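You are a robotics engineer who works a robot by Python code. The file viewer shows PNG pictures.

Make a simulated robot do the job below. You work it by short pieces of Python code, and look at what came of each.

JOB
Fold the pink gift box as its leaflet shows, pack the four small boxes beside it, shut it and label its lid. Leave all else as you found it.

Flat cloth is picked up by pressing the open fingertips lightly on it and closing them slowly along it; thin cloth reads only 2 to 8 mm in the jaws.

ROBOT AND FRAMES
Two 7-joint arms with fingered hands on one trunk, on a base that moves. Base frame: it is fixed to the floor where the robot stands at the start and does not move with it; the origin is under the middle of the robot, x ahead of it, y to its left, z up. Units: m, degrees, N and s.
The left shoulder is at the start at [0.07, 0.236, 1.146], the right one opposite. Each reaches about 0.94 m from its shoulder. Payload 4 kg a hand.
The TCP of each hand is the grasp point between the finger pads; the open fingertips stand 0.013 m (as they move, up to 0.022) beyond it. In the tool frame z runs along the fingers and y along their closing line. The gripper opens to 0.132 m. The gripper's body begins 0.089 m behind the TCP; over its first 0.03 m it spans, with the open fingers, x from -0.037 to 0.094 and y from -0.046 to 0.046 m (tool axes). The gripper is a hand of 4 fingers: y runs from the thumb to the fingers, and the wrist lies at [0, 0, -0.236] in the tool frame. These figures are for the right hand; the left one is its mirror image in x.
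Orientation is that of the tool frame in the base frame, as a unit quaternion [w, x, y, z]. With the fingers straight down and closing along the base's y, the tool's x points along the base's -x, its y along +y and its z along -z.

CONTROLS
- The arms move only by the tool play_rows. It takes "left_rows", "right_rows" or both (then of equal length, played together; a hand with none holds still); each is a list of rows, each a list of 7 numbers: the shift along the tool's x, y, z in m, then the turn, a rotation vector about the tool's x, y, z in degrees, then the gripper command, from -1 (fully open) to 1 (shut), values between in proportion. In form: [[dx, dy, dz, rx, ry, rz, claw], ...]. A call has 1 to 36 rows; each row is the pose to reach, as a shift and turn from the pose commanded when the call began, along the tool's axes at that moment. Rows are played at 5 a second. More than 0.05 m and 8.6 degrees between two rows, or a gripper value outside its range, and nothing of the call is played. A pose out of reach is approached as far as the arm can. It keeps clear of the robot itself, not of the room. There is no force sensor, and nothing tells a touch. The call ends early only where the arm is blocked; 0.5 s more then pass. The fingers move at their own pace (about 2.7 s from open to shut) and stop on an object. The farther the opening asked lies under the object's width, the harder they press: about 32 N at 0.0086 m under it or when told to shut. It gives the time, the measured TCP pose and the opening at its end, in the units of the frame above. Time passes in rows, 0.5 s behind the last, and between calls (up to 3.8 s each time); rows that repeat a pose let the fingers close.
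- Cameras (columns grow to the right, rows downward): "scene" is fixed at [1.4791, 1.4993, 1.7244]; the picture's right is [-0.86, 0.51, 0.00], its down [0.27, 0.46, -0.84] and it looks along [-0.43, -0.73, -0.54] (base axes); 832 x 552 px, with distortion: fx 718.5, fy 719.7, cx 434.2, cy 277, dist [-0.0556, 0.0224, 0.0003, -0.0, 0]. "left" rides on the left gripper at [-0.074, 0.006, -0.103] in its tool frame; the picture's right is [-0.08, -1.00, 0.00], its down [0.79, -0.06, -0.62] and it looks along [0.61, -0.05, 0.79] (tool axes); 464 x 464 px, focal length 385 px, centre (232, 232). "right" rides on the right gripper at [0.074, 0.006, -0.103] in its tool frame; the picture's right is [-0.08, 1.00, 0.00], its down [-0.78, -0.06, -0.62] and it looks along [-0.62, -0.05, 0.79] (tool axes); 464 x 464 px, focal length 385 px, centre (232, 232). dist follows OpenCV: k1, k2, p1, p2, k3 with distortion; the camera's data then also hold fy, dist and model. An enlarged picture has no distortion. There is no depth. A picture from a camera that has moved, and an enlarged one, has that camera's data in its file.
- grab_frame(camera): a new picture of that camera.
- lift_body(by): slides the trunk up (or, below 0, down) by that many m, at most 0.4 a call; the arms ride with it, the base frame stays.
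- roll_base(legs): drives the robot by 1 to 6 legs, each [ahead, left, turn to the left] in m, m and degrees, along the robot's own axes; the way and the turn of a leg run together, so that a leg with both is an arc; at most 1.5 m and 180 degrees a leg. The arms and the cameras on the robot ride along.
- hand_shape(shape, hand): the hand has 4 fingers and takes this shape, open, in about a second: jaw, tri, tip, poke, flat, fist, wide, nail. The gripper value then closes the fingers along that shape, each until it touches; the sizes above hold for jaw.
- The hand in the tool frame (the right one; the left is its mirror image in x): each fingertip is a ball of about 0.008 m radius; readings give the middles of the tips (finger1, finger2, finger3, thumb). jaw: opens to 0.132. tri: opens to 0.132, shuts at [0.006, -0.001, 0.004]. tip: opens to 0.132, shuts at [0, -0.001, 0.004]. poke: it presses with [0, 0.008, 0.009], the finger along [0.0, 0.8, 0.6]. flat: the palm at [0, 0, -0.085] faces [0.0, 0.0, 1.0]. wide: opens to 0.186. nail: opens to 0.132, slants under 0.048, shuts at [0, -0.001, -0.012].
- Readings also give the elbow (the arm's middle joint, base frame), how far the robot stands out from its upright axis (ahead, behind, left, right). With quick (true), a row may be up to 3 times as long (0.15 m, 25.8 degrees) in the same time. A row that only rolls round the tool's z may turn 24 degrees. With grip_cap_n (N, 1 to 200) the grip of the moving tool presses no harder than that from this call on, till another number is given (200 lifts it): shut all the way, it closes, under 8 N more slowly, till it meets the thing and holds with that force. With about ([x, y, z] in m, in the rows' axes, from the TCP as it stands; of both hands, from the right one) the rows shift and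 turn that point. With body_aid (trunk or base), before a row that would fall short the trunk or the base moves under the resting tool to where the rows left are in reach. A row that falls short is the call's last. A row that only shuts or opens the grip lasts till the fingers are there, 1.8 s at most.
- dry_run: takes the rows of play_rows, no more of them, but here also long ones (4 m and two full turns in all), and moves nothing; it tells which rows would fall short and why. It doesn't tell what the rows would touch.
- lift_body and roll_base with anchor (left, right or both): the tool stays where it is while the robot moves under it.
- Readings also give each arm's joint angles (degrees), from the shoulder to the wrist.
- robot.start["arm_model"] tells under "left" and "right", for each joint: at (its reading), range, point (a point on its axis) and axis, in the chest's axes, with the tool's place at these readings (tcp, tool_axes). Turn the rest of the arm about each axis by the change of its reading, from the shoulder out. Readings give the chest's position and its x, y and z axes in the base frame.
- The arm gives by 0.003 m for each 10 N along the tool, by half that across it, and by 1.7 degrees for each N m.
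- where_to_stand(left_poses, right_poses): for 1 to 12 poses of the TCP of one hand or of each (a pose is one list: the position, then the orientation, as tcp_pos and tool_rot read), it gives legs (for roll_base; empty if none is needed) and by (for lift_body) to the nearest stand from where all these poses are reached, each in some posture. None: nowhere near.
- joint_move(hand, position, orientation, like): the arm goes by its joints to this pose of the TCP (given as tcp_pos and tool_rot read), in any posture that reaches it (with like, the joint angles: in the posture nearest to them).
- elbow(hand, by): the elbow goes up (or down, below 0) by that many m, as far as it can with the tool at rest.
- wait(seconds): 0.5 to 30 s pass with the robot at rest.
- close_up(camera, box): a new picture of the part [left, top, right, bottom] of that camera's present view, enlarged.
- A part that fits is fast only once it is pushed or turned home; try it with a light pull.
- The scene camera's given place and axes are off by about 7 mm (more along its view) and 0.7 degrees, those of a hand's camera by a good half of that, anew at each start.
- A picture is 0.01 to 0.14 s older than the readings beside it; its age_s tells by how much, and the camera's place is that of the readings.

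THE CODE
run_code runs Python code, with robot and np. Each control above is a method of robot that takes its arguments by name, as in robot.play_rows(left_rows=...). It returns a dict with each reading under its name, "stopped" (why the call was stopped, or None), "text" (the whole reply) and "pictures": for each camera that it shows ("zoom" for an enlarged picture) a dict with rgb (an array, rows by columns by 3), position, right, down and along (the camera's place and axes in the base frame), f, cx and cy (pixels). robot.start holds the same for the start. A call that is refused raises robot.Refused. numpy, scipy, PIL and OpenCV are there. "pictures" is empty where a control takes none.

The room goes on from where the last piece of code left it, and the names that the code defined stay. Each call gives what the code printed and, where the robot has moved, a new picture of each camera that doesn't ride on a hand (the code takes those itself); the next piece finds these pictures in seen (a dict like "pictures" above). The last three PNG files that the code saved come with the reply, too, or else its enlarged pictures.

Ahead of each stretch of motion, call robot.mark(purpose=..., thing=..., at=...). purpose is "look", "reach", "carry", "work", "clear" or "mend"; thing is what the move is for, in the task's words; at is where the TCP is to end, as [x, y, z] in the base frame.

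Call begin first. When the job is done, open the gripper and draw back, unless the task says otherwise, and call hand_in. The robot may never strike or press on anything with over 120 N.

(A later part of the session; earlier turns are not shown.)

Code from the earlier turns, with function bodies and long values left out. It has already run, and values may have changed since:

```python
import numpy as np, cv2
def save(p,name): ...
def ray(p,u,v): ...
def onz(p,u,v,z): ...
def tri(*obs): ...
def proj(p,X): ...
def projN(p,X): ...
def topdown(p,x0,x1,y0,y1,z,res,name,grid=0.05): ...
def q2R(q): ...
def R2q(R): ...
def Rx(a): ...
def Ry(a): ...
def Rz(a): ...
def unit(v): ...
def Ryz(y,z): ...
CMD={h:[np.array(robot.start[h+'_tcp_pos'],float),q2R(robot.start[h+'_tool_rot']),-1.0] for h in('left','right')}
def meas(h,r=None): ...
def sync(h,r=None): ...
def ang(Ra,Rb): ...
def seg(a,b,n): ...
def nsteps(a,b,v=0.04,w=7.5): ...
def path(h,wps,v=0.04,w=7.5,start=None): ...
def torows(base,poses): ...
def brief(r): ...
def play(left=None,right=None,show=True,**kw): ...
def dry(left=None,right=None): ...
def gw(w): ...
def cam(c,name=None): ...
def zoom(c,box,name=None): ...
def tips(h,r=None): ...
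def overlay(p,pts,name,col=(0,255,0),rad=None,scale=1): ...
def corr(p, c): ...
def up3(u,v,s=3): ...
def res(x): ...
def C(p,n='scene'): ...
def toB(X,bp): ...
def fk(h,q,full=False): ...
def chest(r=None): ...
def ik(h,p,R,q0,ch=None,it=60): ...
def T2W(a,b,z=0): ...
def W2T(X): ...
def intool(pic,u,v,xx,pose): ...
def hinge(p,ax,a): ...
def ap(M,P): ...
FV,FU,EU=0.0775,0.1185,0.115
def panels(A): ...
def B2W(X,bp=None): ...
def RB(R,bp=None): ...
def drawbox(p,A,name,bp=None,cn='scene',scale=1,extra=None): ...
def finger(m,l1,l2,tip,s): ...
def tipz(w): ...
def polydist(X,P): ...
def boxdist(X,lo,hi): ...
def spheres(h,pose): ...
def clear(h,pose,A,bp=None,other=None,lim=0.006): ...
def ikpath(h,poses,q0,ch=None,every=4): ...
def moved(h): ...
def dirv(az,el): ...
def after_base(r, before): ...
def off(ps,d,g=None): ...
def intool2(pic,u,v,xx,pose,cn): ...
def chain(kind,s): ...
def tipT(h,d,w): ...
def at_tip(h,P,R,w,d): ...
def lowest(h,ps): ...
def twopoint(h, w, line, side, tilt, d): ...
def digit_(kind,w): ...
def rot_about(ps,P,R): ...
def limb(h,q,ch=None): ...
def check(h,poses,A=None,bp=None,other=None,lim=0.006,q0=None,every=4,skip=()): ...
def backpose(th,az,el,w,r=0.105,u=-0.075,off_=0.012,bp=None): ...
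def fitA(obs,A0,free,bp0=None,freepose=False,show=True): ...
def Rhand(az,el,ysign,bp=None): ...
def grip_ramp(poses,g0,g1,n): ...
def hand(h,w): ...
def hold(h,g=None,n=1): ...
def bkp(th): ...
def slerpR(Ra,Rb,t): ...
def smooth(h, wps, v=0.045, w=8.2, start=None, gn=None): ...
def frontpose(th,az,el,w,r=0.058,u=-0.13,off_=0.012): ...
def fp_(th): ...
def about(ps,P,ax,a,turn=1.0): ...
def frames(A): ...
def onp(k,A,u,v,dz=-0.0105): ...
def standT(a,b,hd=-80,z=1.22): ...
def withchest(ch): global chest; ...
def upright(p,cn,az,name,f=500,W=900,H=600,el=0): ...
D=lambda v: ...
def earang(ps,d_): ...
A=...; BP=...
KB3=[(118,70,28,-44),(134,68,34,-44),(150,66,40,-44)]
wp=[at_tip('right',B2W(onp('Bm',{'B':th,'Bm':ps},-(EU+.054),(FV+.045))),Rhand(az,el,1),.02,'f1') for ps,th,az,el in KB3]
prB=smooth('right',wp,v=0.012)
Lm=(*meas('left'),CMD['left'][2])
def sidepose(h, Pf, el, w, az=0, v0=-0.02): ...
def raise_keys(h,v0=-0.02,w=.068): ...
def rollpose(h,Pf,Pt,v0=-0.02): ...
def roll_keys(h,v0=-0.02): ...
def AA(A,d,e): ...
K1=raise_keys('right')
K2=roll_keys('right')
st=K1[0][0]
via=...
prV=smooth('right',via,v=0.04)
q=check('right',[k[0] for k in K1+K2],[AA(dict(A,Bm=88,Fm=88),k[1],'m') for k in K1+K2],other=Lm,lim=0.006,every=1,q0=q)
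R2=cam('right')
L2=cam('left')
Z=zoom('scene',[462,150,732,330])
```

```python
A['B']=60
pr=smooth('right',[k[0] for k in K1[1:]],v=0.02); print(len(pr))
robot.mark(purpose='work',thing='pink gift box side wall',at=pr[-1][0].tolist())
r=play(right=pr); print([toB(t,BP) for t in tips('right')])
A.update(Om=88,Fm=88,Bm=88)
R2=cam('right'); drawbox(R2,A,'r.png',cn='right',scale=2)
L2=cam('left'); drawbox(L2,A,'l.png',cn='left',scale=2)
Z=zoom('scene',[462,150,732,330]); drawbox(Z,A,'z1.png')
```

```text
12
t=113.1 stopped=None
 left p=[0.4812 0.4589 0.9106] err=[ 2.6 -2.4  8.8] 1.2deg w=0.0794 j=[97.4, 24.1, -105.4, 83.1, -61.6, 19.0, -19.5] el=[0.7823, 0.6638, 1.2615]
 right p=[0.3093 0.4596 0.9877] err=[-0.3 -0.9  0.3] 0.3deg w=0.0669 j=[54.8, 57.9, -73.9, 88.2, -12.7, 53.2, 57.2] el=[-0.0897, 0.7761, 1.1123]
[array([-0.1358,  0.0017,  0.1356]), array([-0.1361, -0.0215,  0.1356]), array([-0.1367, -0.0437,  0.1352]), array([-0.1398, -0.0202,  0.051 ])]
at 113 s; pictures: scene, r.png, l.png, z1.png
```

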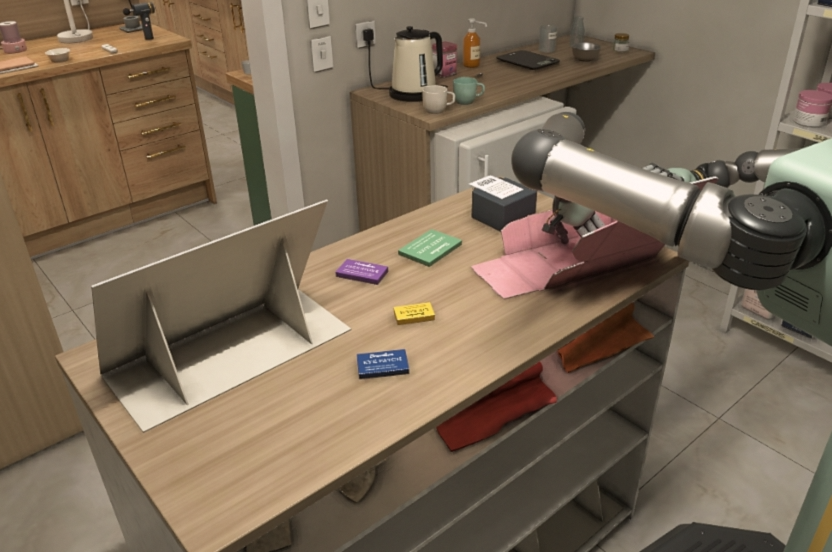

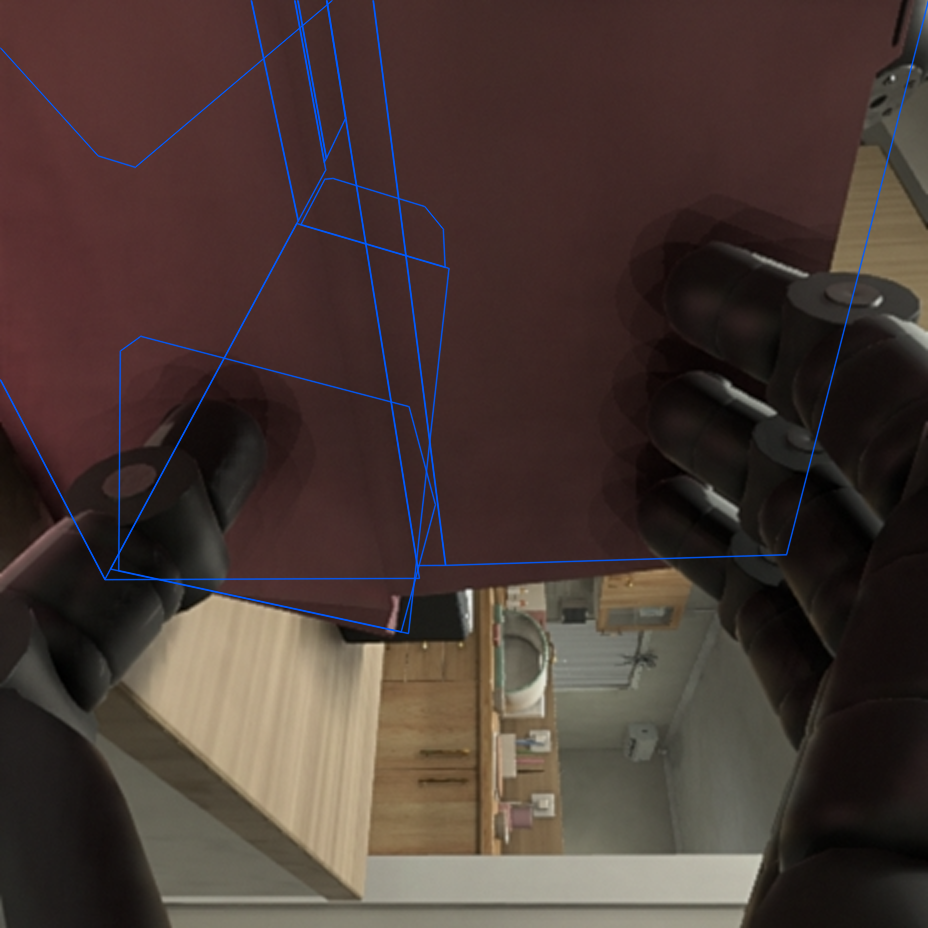

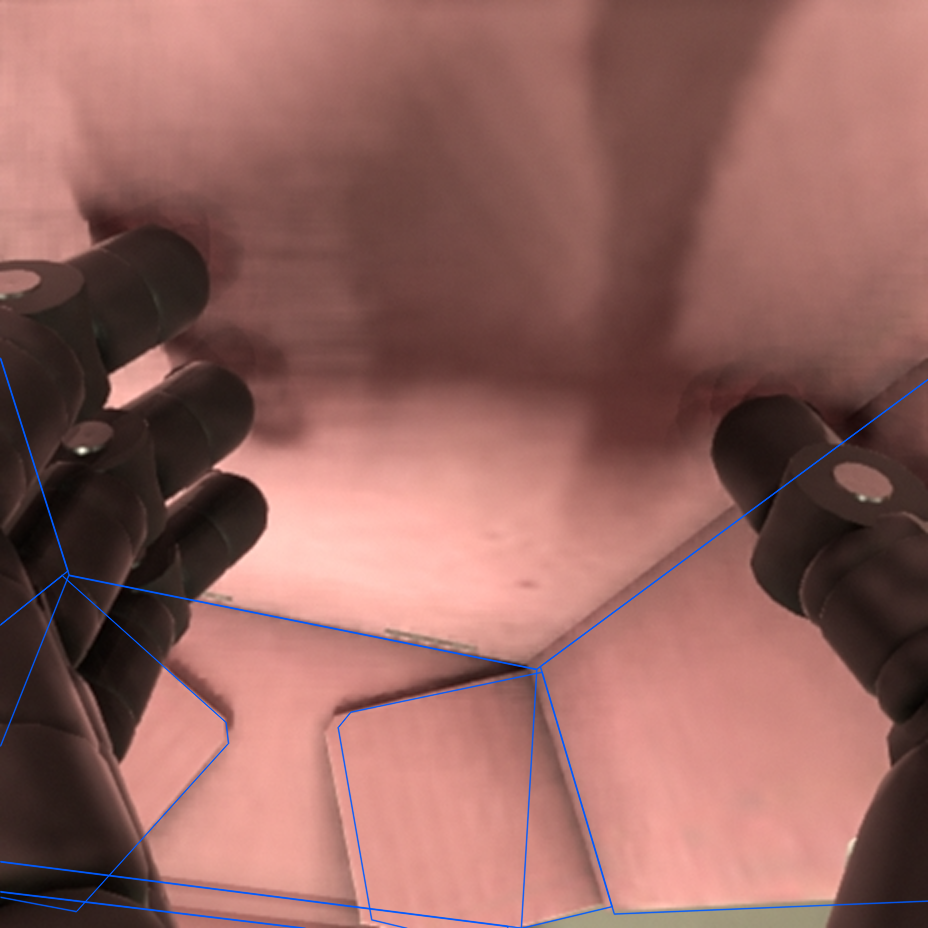

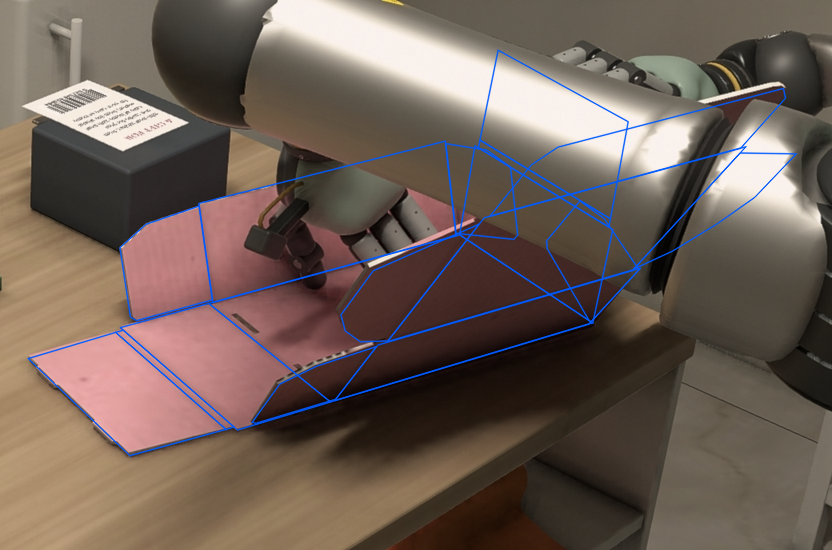

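```python
pr=smooth('right',[k[0] for k in K2[:4]],v=0.02); print(len(pr))
robot.mark(purpose='work',thing='pink gift box side wall',at=pr[-1][0].tolist())
r=play(right=pr); print([toB(t,BP) for t in tips('right')])
A.update(Om=90,Sm=45,Im=50)
R2=cam('right'); drawbox(R2,A,'r.png',cn='right',scale=2)
L2=cam('left'); drawbox(L2,A,'l.png',cn='left',scale=2)
Z=zoom('scene',[462,150,732,330]); drawbox(Z,A,'z1.png')
```

```text
8
t=115.2 stopped=None
 left p=[0.481  0.4593 0.9106] err=[ 2.4 -2.   8.8] 1.2deg w=0.0794 j=[97.1, 24.0, -105.5, 82.9, -61.5, 19.0, -19.6] el=[0.7804, 0.6641, 1.2623]
 right p=[0.3534 0.4561 0.9725] err=[-0.7 -1.3  5.5] 0.6deg w=0.0626 j=[93.3, 40.9, -92.0, 93.9, -62.4, 17.0, 64.1] el=[-0.0081, 0.6755, 1.2419]
[array([-0.06  ,  0.0014,  0.0952]), array([-0.0608, -0.0207,  0.0954]), array([-0.0608, -0.044 ,  0.0946]), array([-0.1313, -0.0215,  0.0555])]
at 115 s; pictures: scene, r.png, l.png, z1.png
```

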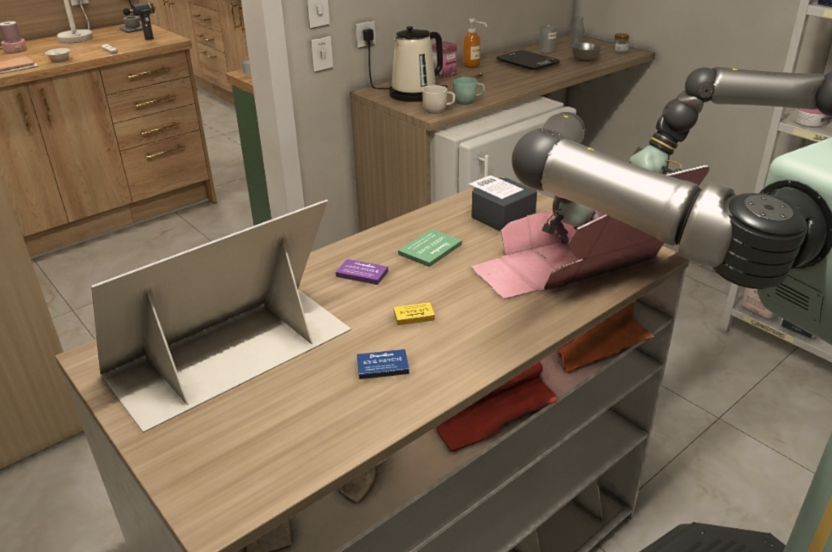

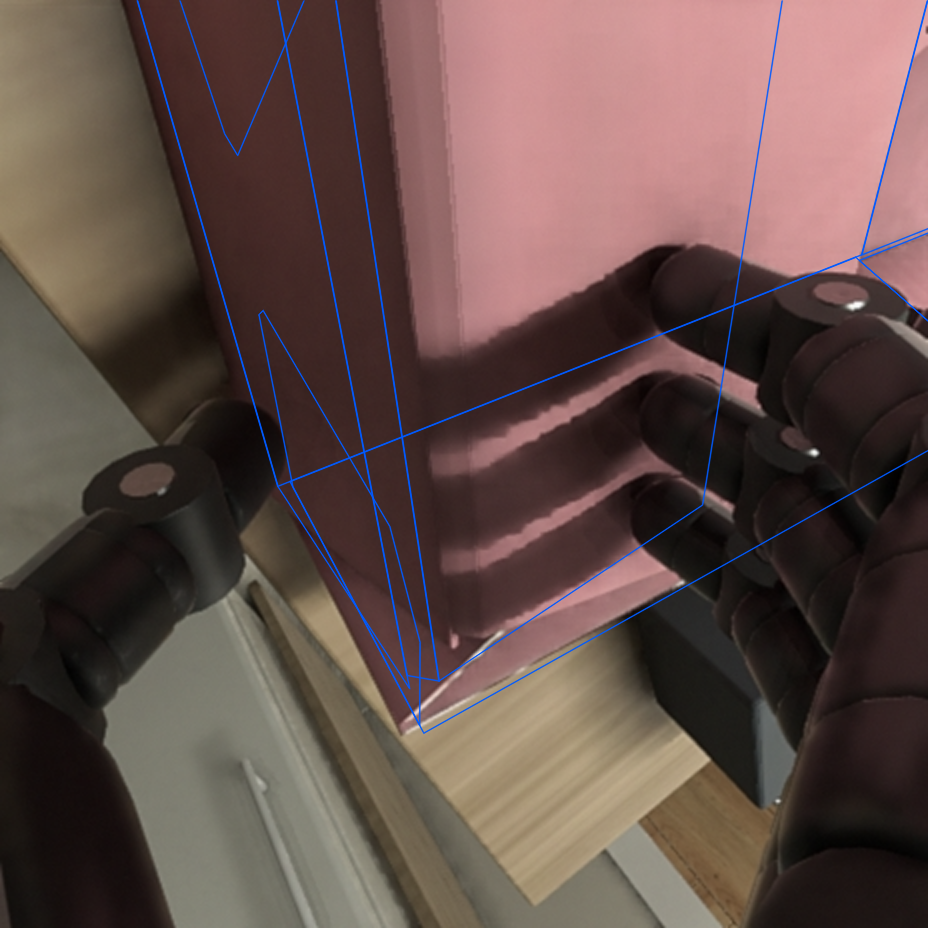

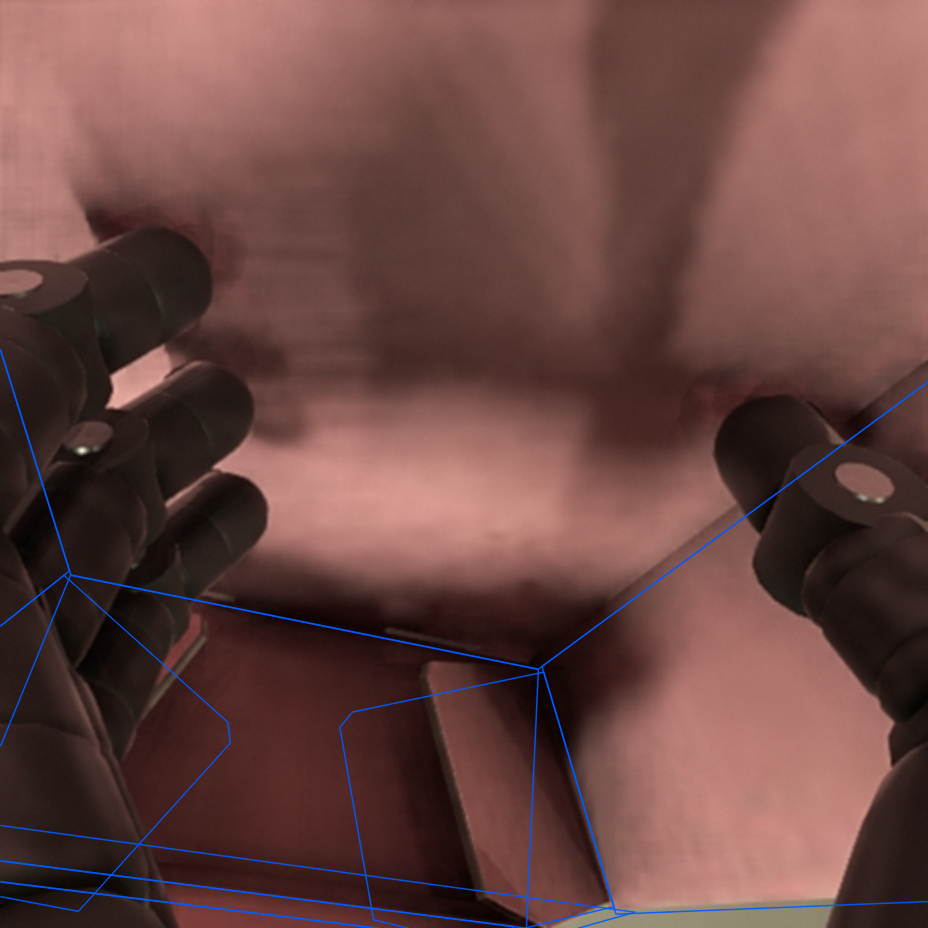

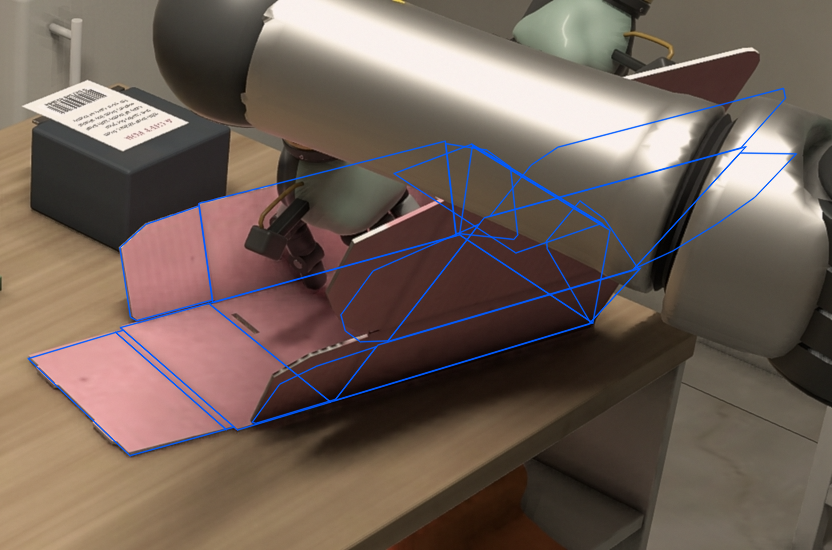

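```python
obs=[('left',L2,'Fm',1,*up3(430,662,2)),('left',L2,'Fm',2,*up3(421,681,2)),('left',L2,'Fm',3,*up3(478,898,2)),('left',L2,'F',3,*up3(610,903,2)),('left',L2,'Bm',2,*up3(205,638,2)),
('right',R2,'F',3,*up3(403,733,2)),('right',R2,'Om',1,*up3(453,645,2)),('scene',Z,'Wp',4,353,240),('scene',Z,'Bp',3,274,373),('scene',Z,'Fp',3,121,248)]
A2,_=fitA(obs,dict(A,Fm=125,Bm=125,Om=100,B=67),['B','F','Fm','Bm','Om'])
R2b=dict(R2); R2b['rgb']=np.clip(np.asarray(R2['rgb']).astype(float)*1.3,0,255); A2.update(Sm=45,Im=35); drawbox(R2b,A2,'r.png',cn='right',scale=2)
print(panels(A2)['Fm'],panels(A2)['Bm'],panels(A2)['Om'])
z=zoom('right',[170,240,380,450],'z1.png')
```

```text
{'B': 67.2, 'F': 68.8, 'Fm': 127.9, 'Bm': 131.0, 'Om': 99.4} [ 0.4528  0.4706  0.8937 -3.9838] res mm [ 0.2  0.7  0.6 -0.5 -0.6  0.1  1.3  2.2  0.7 -0.6  6.1 -0.   2.4  3.2  0.1 -0.2 -0.1  1.4 -1.3 -0.6]
[[-0.115  -0.0782  0.0019]
 [-0.0738 -0.0289  0.021 ]
 [-0.071  -0.0268  0.0259]
 [-0.0709 -0.0459  0.0753]
 [-0.0859 -0.0684  0.0797]
 [-0.115  -0.1044  0.0695]] [[-0.115   0.0783  0.0018]
 [-0.071   0.0317  0.0214]
 [-0.068   0.0299  0.0263]
 [-0.0679  0.0503  0.0752]
 [-0.084   0.0721  0.0793]
 [-0.115   0.1064  0.0687]] [[-0.1185 -0.0776  0.    ]
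 [-0.1058 -0.0776  0.0769]
 [-0.1058  0.0776  0.0769]
 [-0.1185  0.0776  0.    ]]
at 115 s; pictures: r.png, z1.png
```

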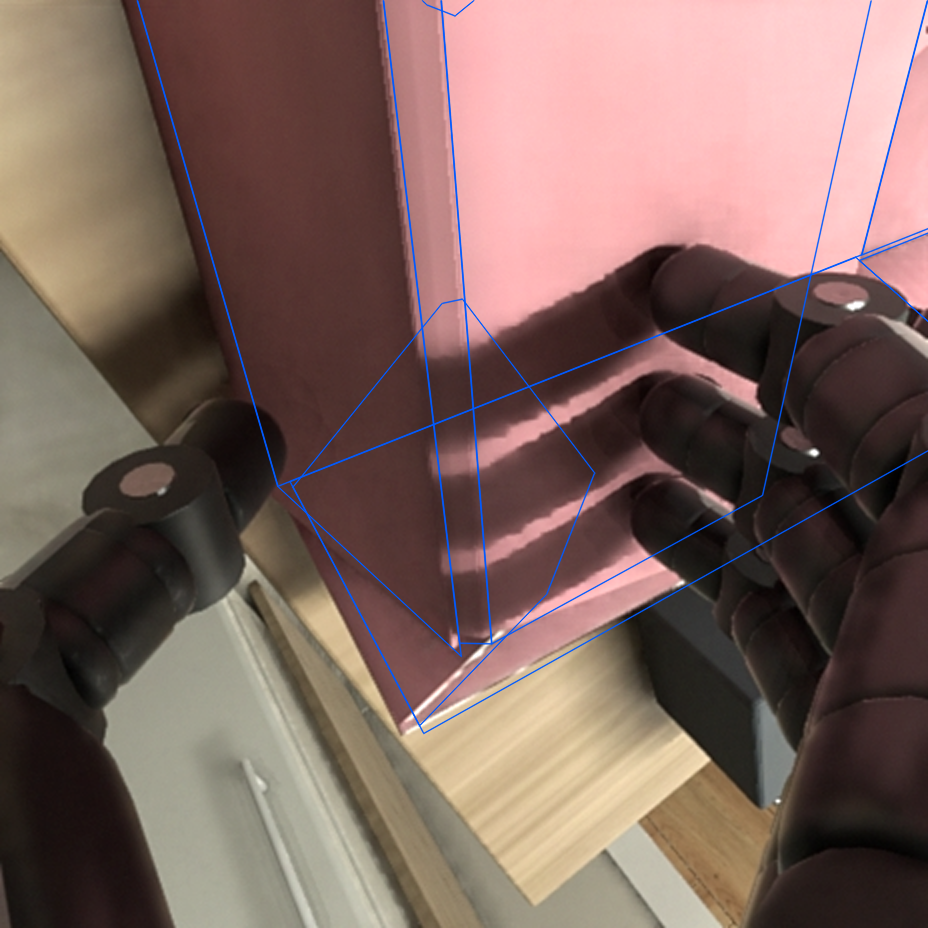

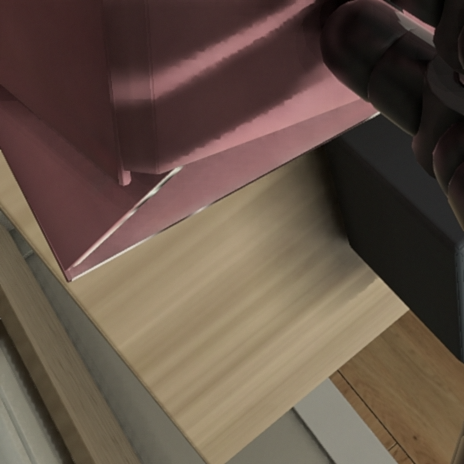

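```python
A=A2
ps1,w,el=rollpose('right',(0.066,0.103),np.array([0.131,0.053])); ps2,w2,el2=rollpose('right',(0.078,0.108),np.array([0.132,0.053])); print(w,el,w2,el2)
pr=smooth('right',[ps1,ps2],v=0.008); print(len(pr))
robot.mark(purpose='mend',thing='pink gift box side wall',at=pr[-1][0].tolist())
r=play(right=pr); print([toB(t,BP) for t in tips('right')])
A.update(Om=90,Sm=35,Im=35,Fm=90,Bm=90)
R2=cam('right'); drawbox(R2,A,'r.png',cn='right',scale=2)
L2=cam('left'); drawbox(L2,A,'l.png',cn='left',scale=2)
Z=zoom('scene',[462,150,732,330]); drawbox(Z,A,'z1.png')
```

```text
0.06450609733428363 -52.43140797117251 0.05957788269017254 -44.47436539354239
3
t=116.3 stopped=None
 left p=[0.481  0.459  0.9106] err=[ 2.4 -2.3  8.8] 1.1deg w=0.0799 j=[97.1, 24.0, -105.5, 83.0, -61.4, 19.0, -19.6] el=[0.7833, 0.6638, 1.2624]
 right p=[0.3438 0.459  0.9798] err=[0.3 0.9 1.7] 0.2deg w=0.0475 j=[85.6, 50.2, -87.3, 96.8, -51.4, 23.0, 60.0] el=[-0.0537, 0.7098, 1.2106]
[array([-0.0815,  0.004 ,  0.1062]), array([-0.0811, -0.0191,  0.1062]), array([-0.0806, -0.0426,  0.1068]), array([-0.1267, -0.0198,  0.0654])]
at 116 s; pictures: scene, r.png, l.png, z1.png
```

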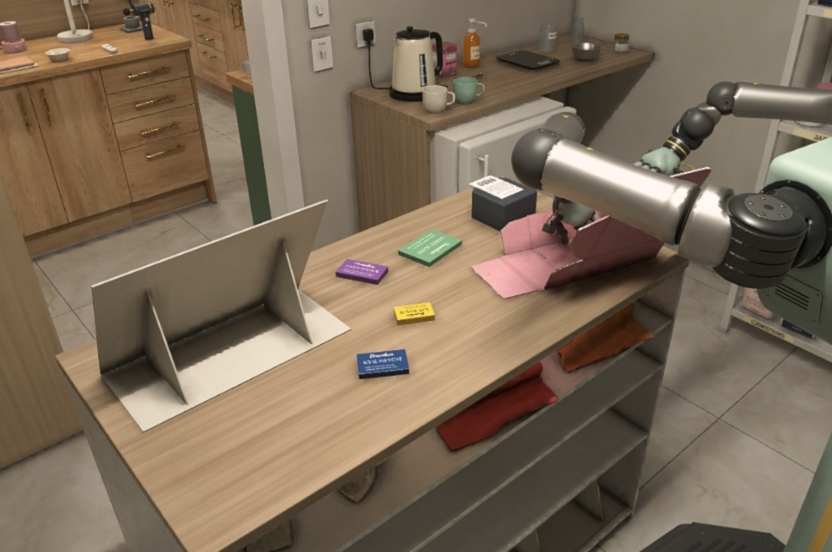

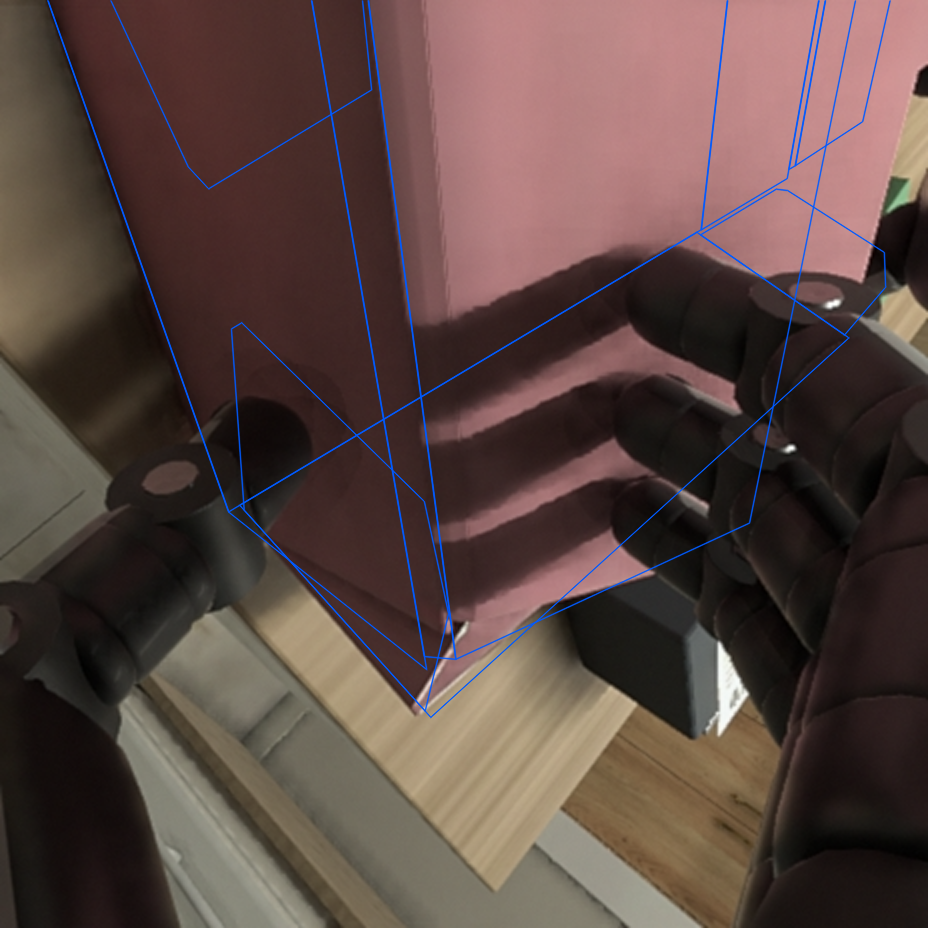

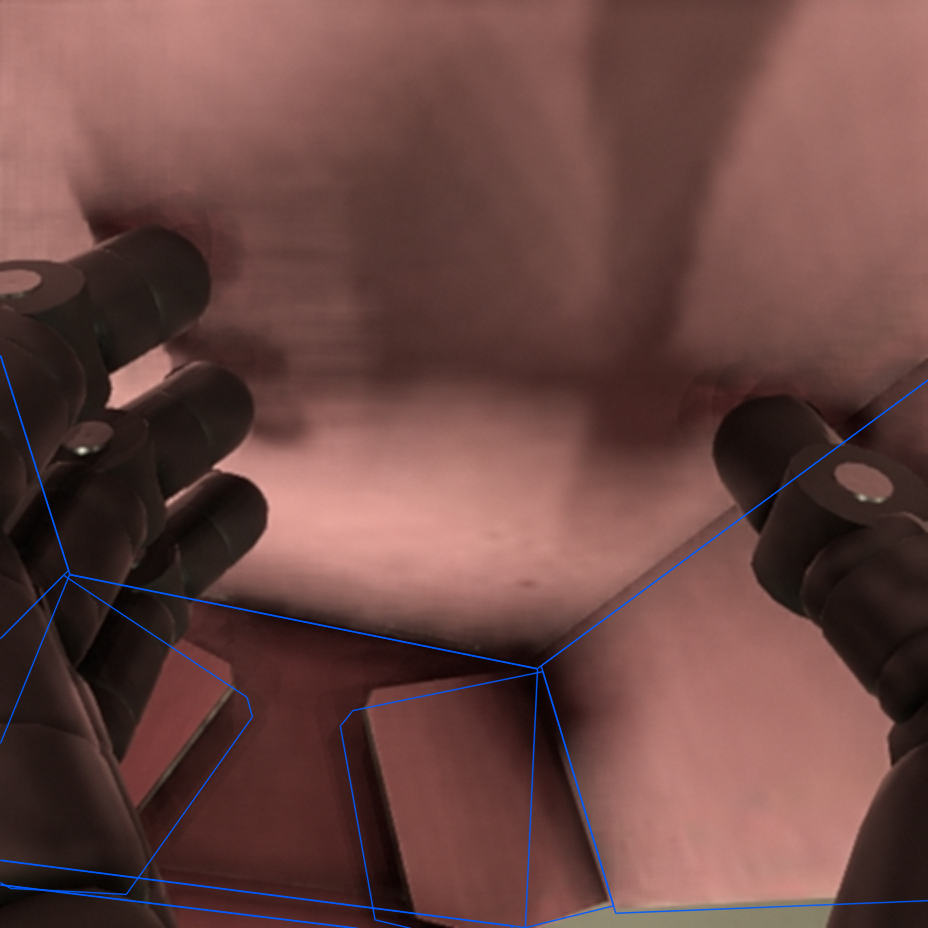

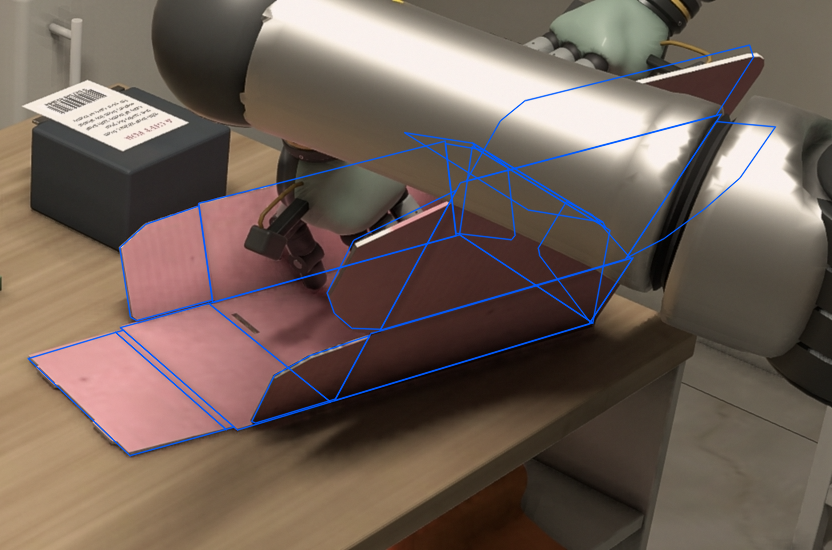

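```python
d=robot.dry_run(right_rows=[[0,0,0,0,0,0,CMD['right'][2]]]); print(d['text'],CMD['right'][2],[k for k in d.keys()])
R2=cam('right'); L2=cam('left')
drawbox(R2,A,'r.png',cn='right',scale=2); drawbox(L2,A,'l.png',cn='left',scale=2)
```

```text
every row is in reach
right fingertips at the last pose, as now bent (base frame): [[0.375, 0.479, 1.001], [0.373, 0.456, 1.0], [0.372, 0.433, 1.001], [0.321, 0.459, 0.95]] 0.09730480772465844 ['stopped', 'text', 'every row is in reach', 'right fingertips at the last pose, as now bent (base frame)', 'pictures']
at 116 s; pictures: scene, r.png, l.png
```

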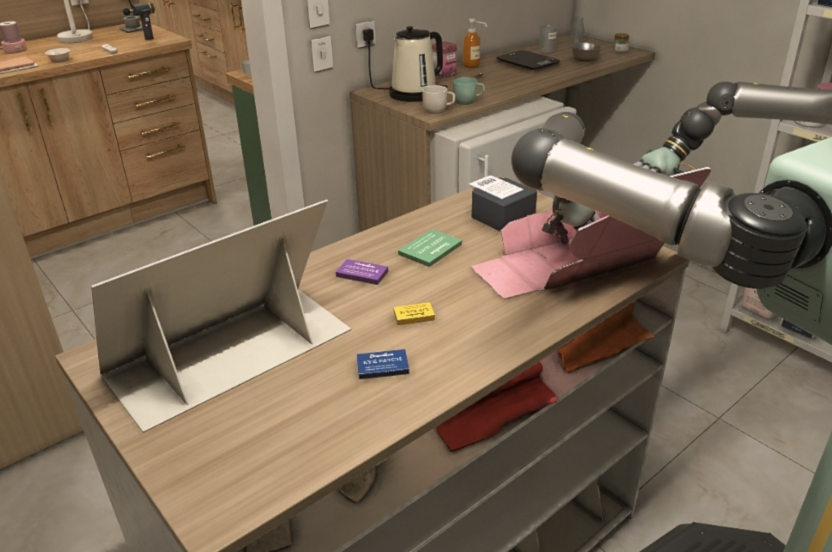

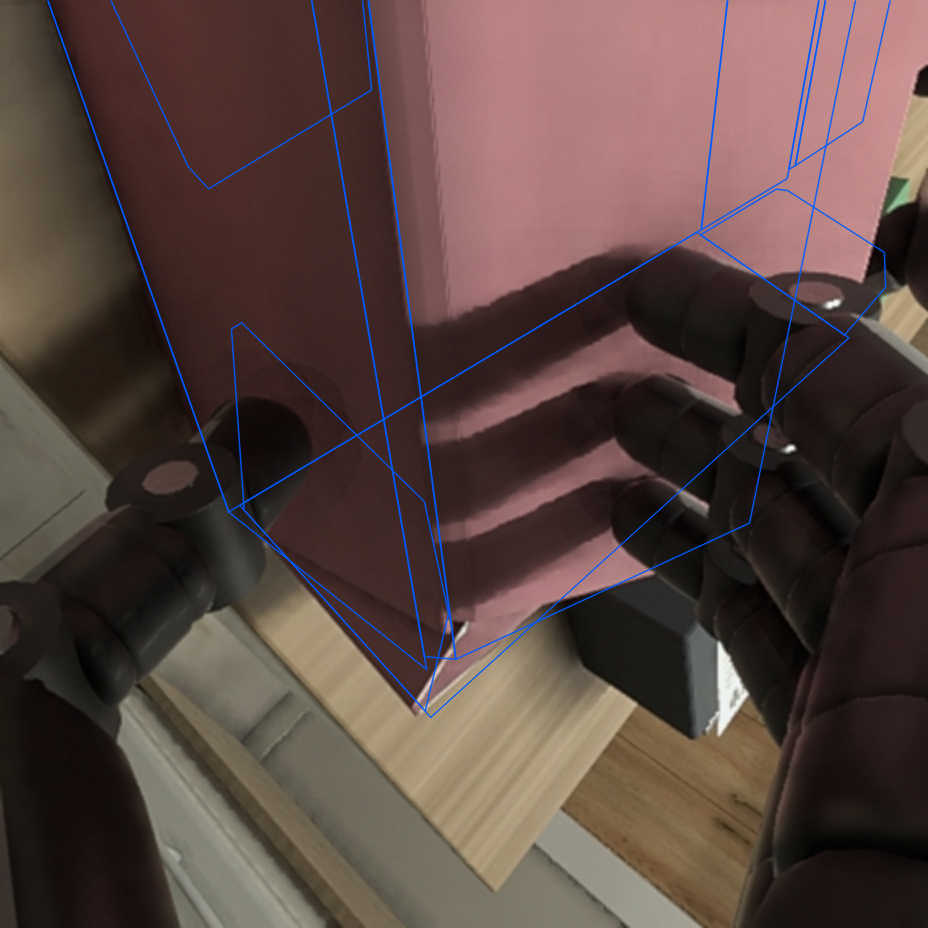

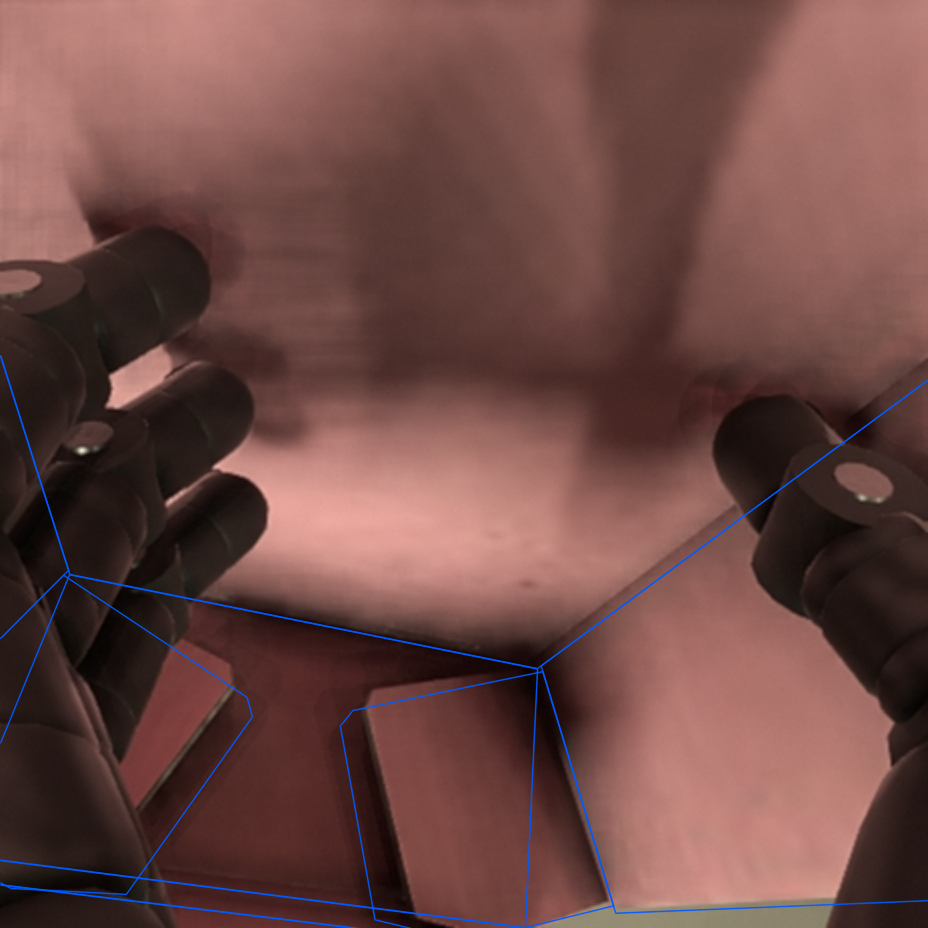

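```python
c0=tuple(CMD['right']); pr=[off(c0,D((-0.004,0,0))),off(c0,D((-0.008,0,-0.001)))]
robot.mark(purpose='mend',thing='pink gift box side wall',at=pr[-1][0].tolist())
r=play(right=pr); print([toB(t,BP) for t in tips('right')])
A.update(B=66)
R2=cam('right'); drawbox(R2,A,'r.png',cn='right',scale=2)
L2=cam('left'); drawbox(L2,A,'l.png',cn='left',scale=2)
```

```text
t=117.4 stopped=None
 left p=[0.481  0.459  0.9106] err=[ 2.4 -2.3  8.8] 1.1deg w=0.0799 j=[97.1, 24.1, -105.4, 83.0, -61.4, 18.9, -19.6] el=[0.7812, 0.6637, 1.2585]
 right p=[0.3354 0.459  0.9776] err=[-0.1  0.3  0.5] 0.1deg w=0.0600 j=[85.5, 51.2, -87.3, 96.7, -51.5, 23.8, 59.1] el=[-0.0564, 0.7145, 1.2088]
[array([-0.0862,  0.0044,  0.1073]), array([-0.085 , -0.0192,  0.108 ]), array([-0.0861, -0.0423,  0.1088]), array([-0.1408, -0.0197,  0.0532])]
at 117 s; pictures: scene, r.png, l.png
```

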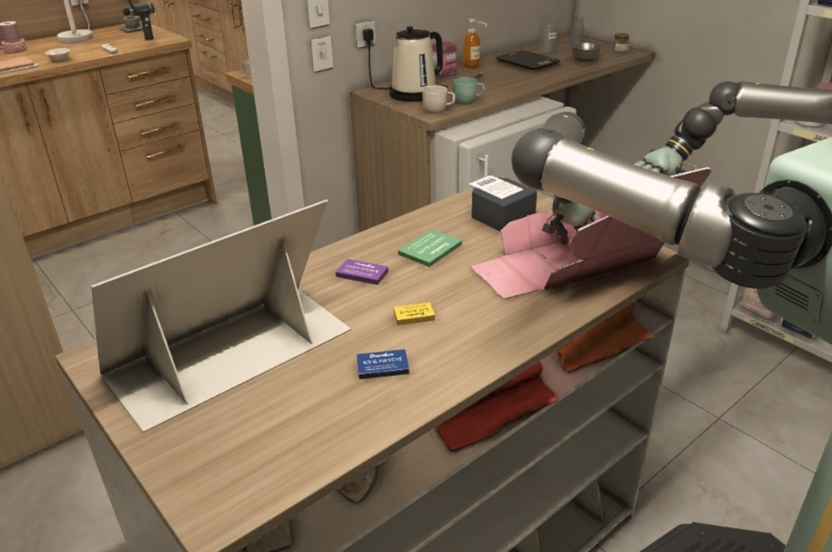

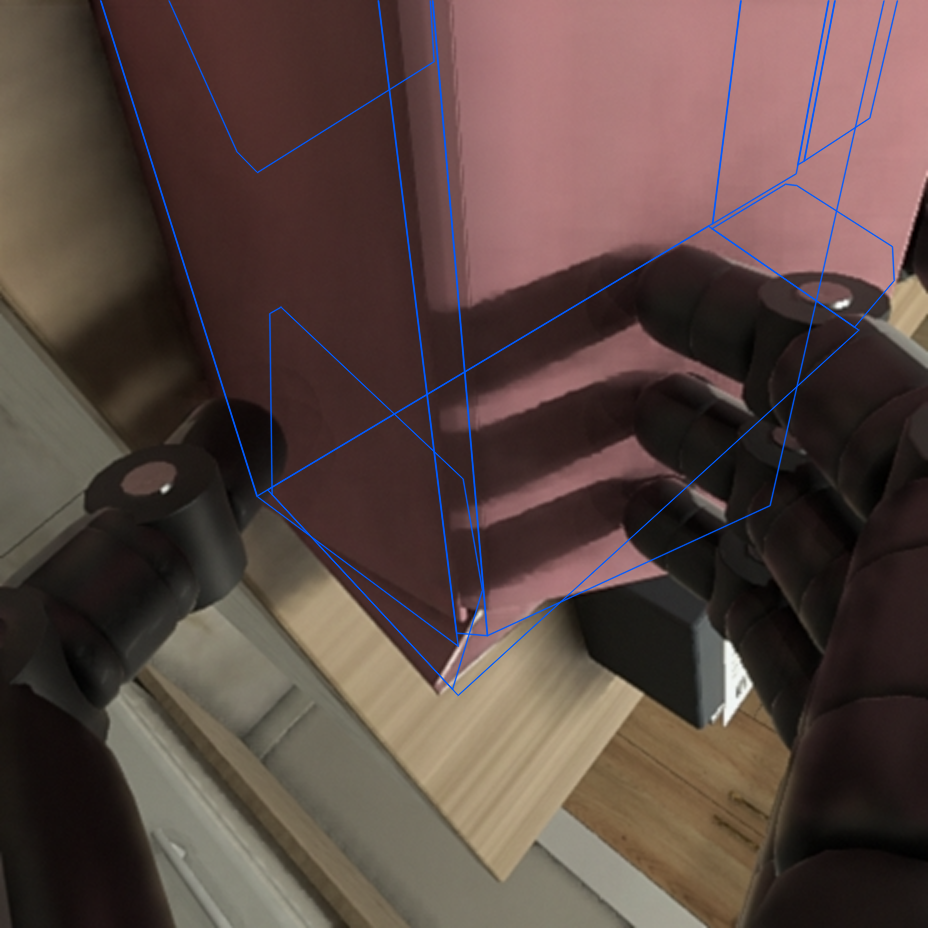

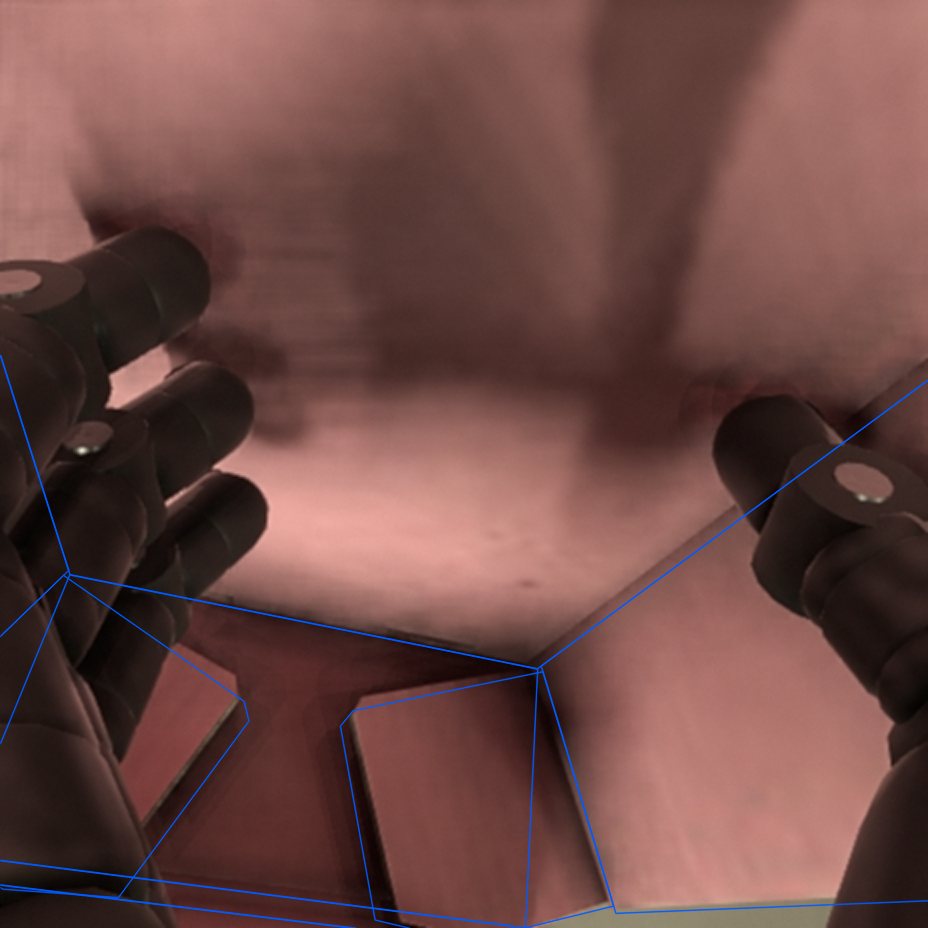

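```python
c0=tuple(CMD['right']); pr=[off(c0,D((0.0,0,-0.004))),off(c0,D((0.0005,0,-0.008))),off(c0,D((0.001,0,-0.011)))]
robot.mark(purpose='work',thing='pink gift box side wall',at=pr[-1][0].tolist())
r=play(right=pr); print([toB(t,BP) for t in tips('right')])
A.update(Sm=45,Im=42)
R2=cam('right'); drawbox(R2,A,'r.png',cn='right',scale=2)
L2=cam('left'); drawbox(L2,A,'l.png',cn='left',scale=2)
Z=zoom('scene',[462,150,732,330]); drawbox(Z,A,'z1.png')
```

```text
t=118.5 stopped=None
 left p=[0.481  0.459  0.9106] err=[ 2.4 -2.3  8.8] 1.1deg w=0.0799 j=[97.1, 24.0, -105.5, 82.9, -61.4, 19.0, -19.6] el=[0.7831, 0.6651, 1.2603]
 right p=[0.3361 0.4573 0.9704] err=[-0.4 -1.3  4.3] 0.6deg w=0.0605 j=[84.3, 51.1, -87.4, 96.2, -50.5, 23.4, 58.3] el=[-0.0544, 0.7132, 1.2059]
[array([-0.0843,  0.0023,  0.1009]), array([-0.0857, -0.0212,  0.1003]), array([-0.0854, -0.0439,  0.1019]), array([-0.1398, -0.0214,  0.0458])]
at 118 s; pictures: scene, r.png, l.png, z1.png
```

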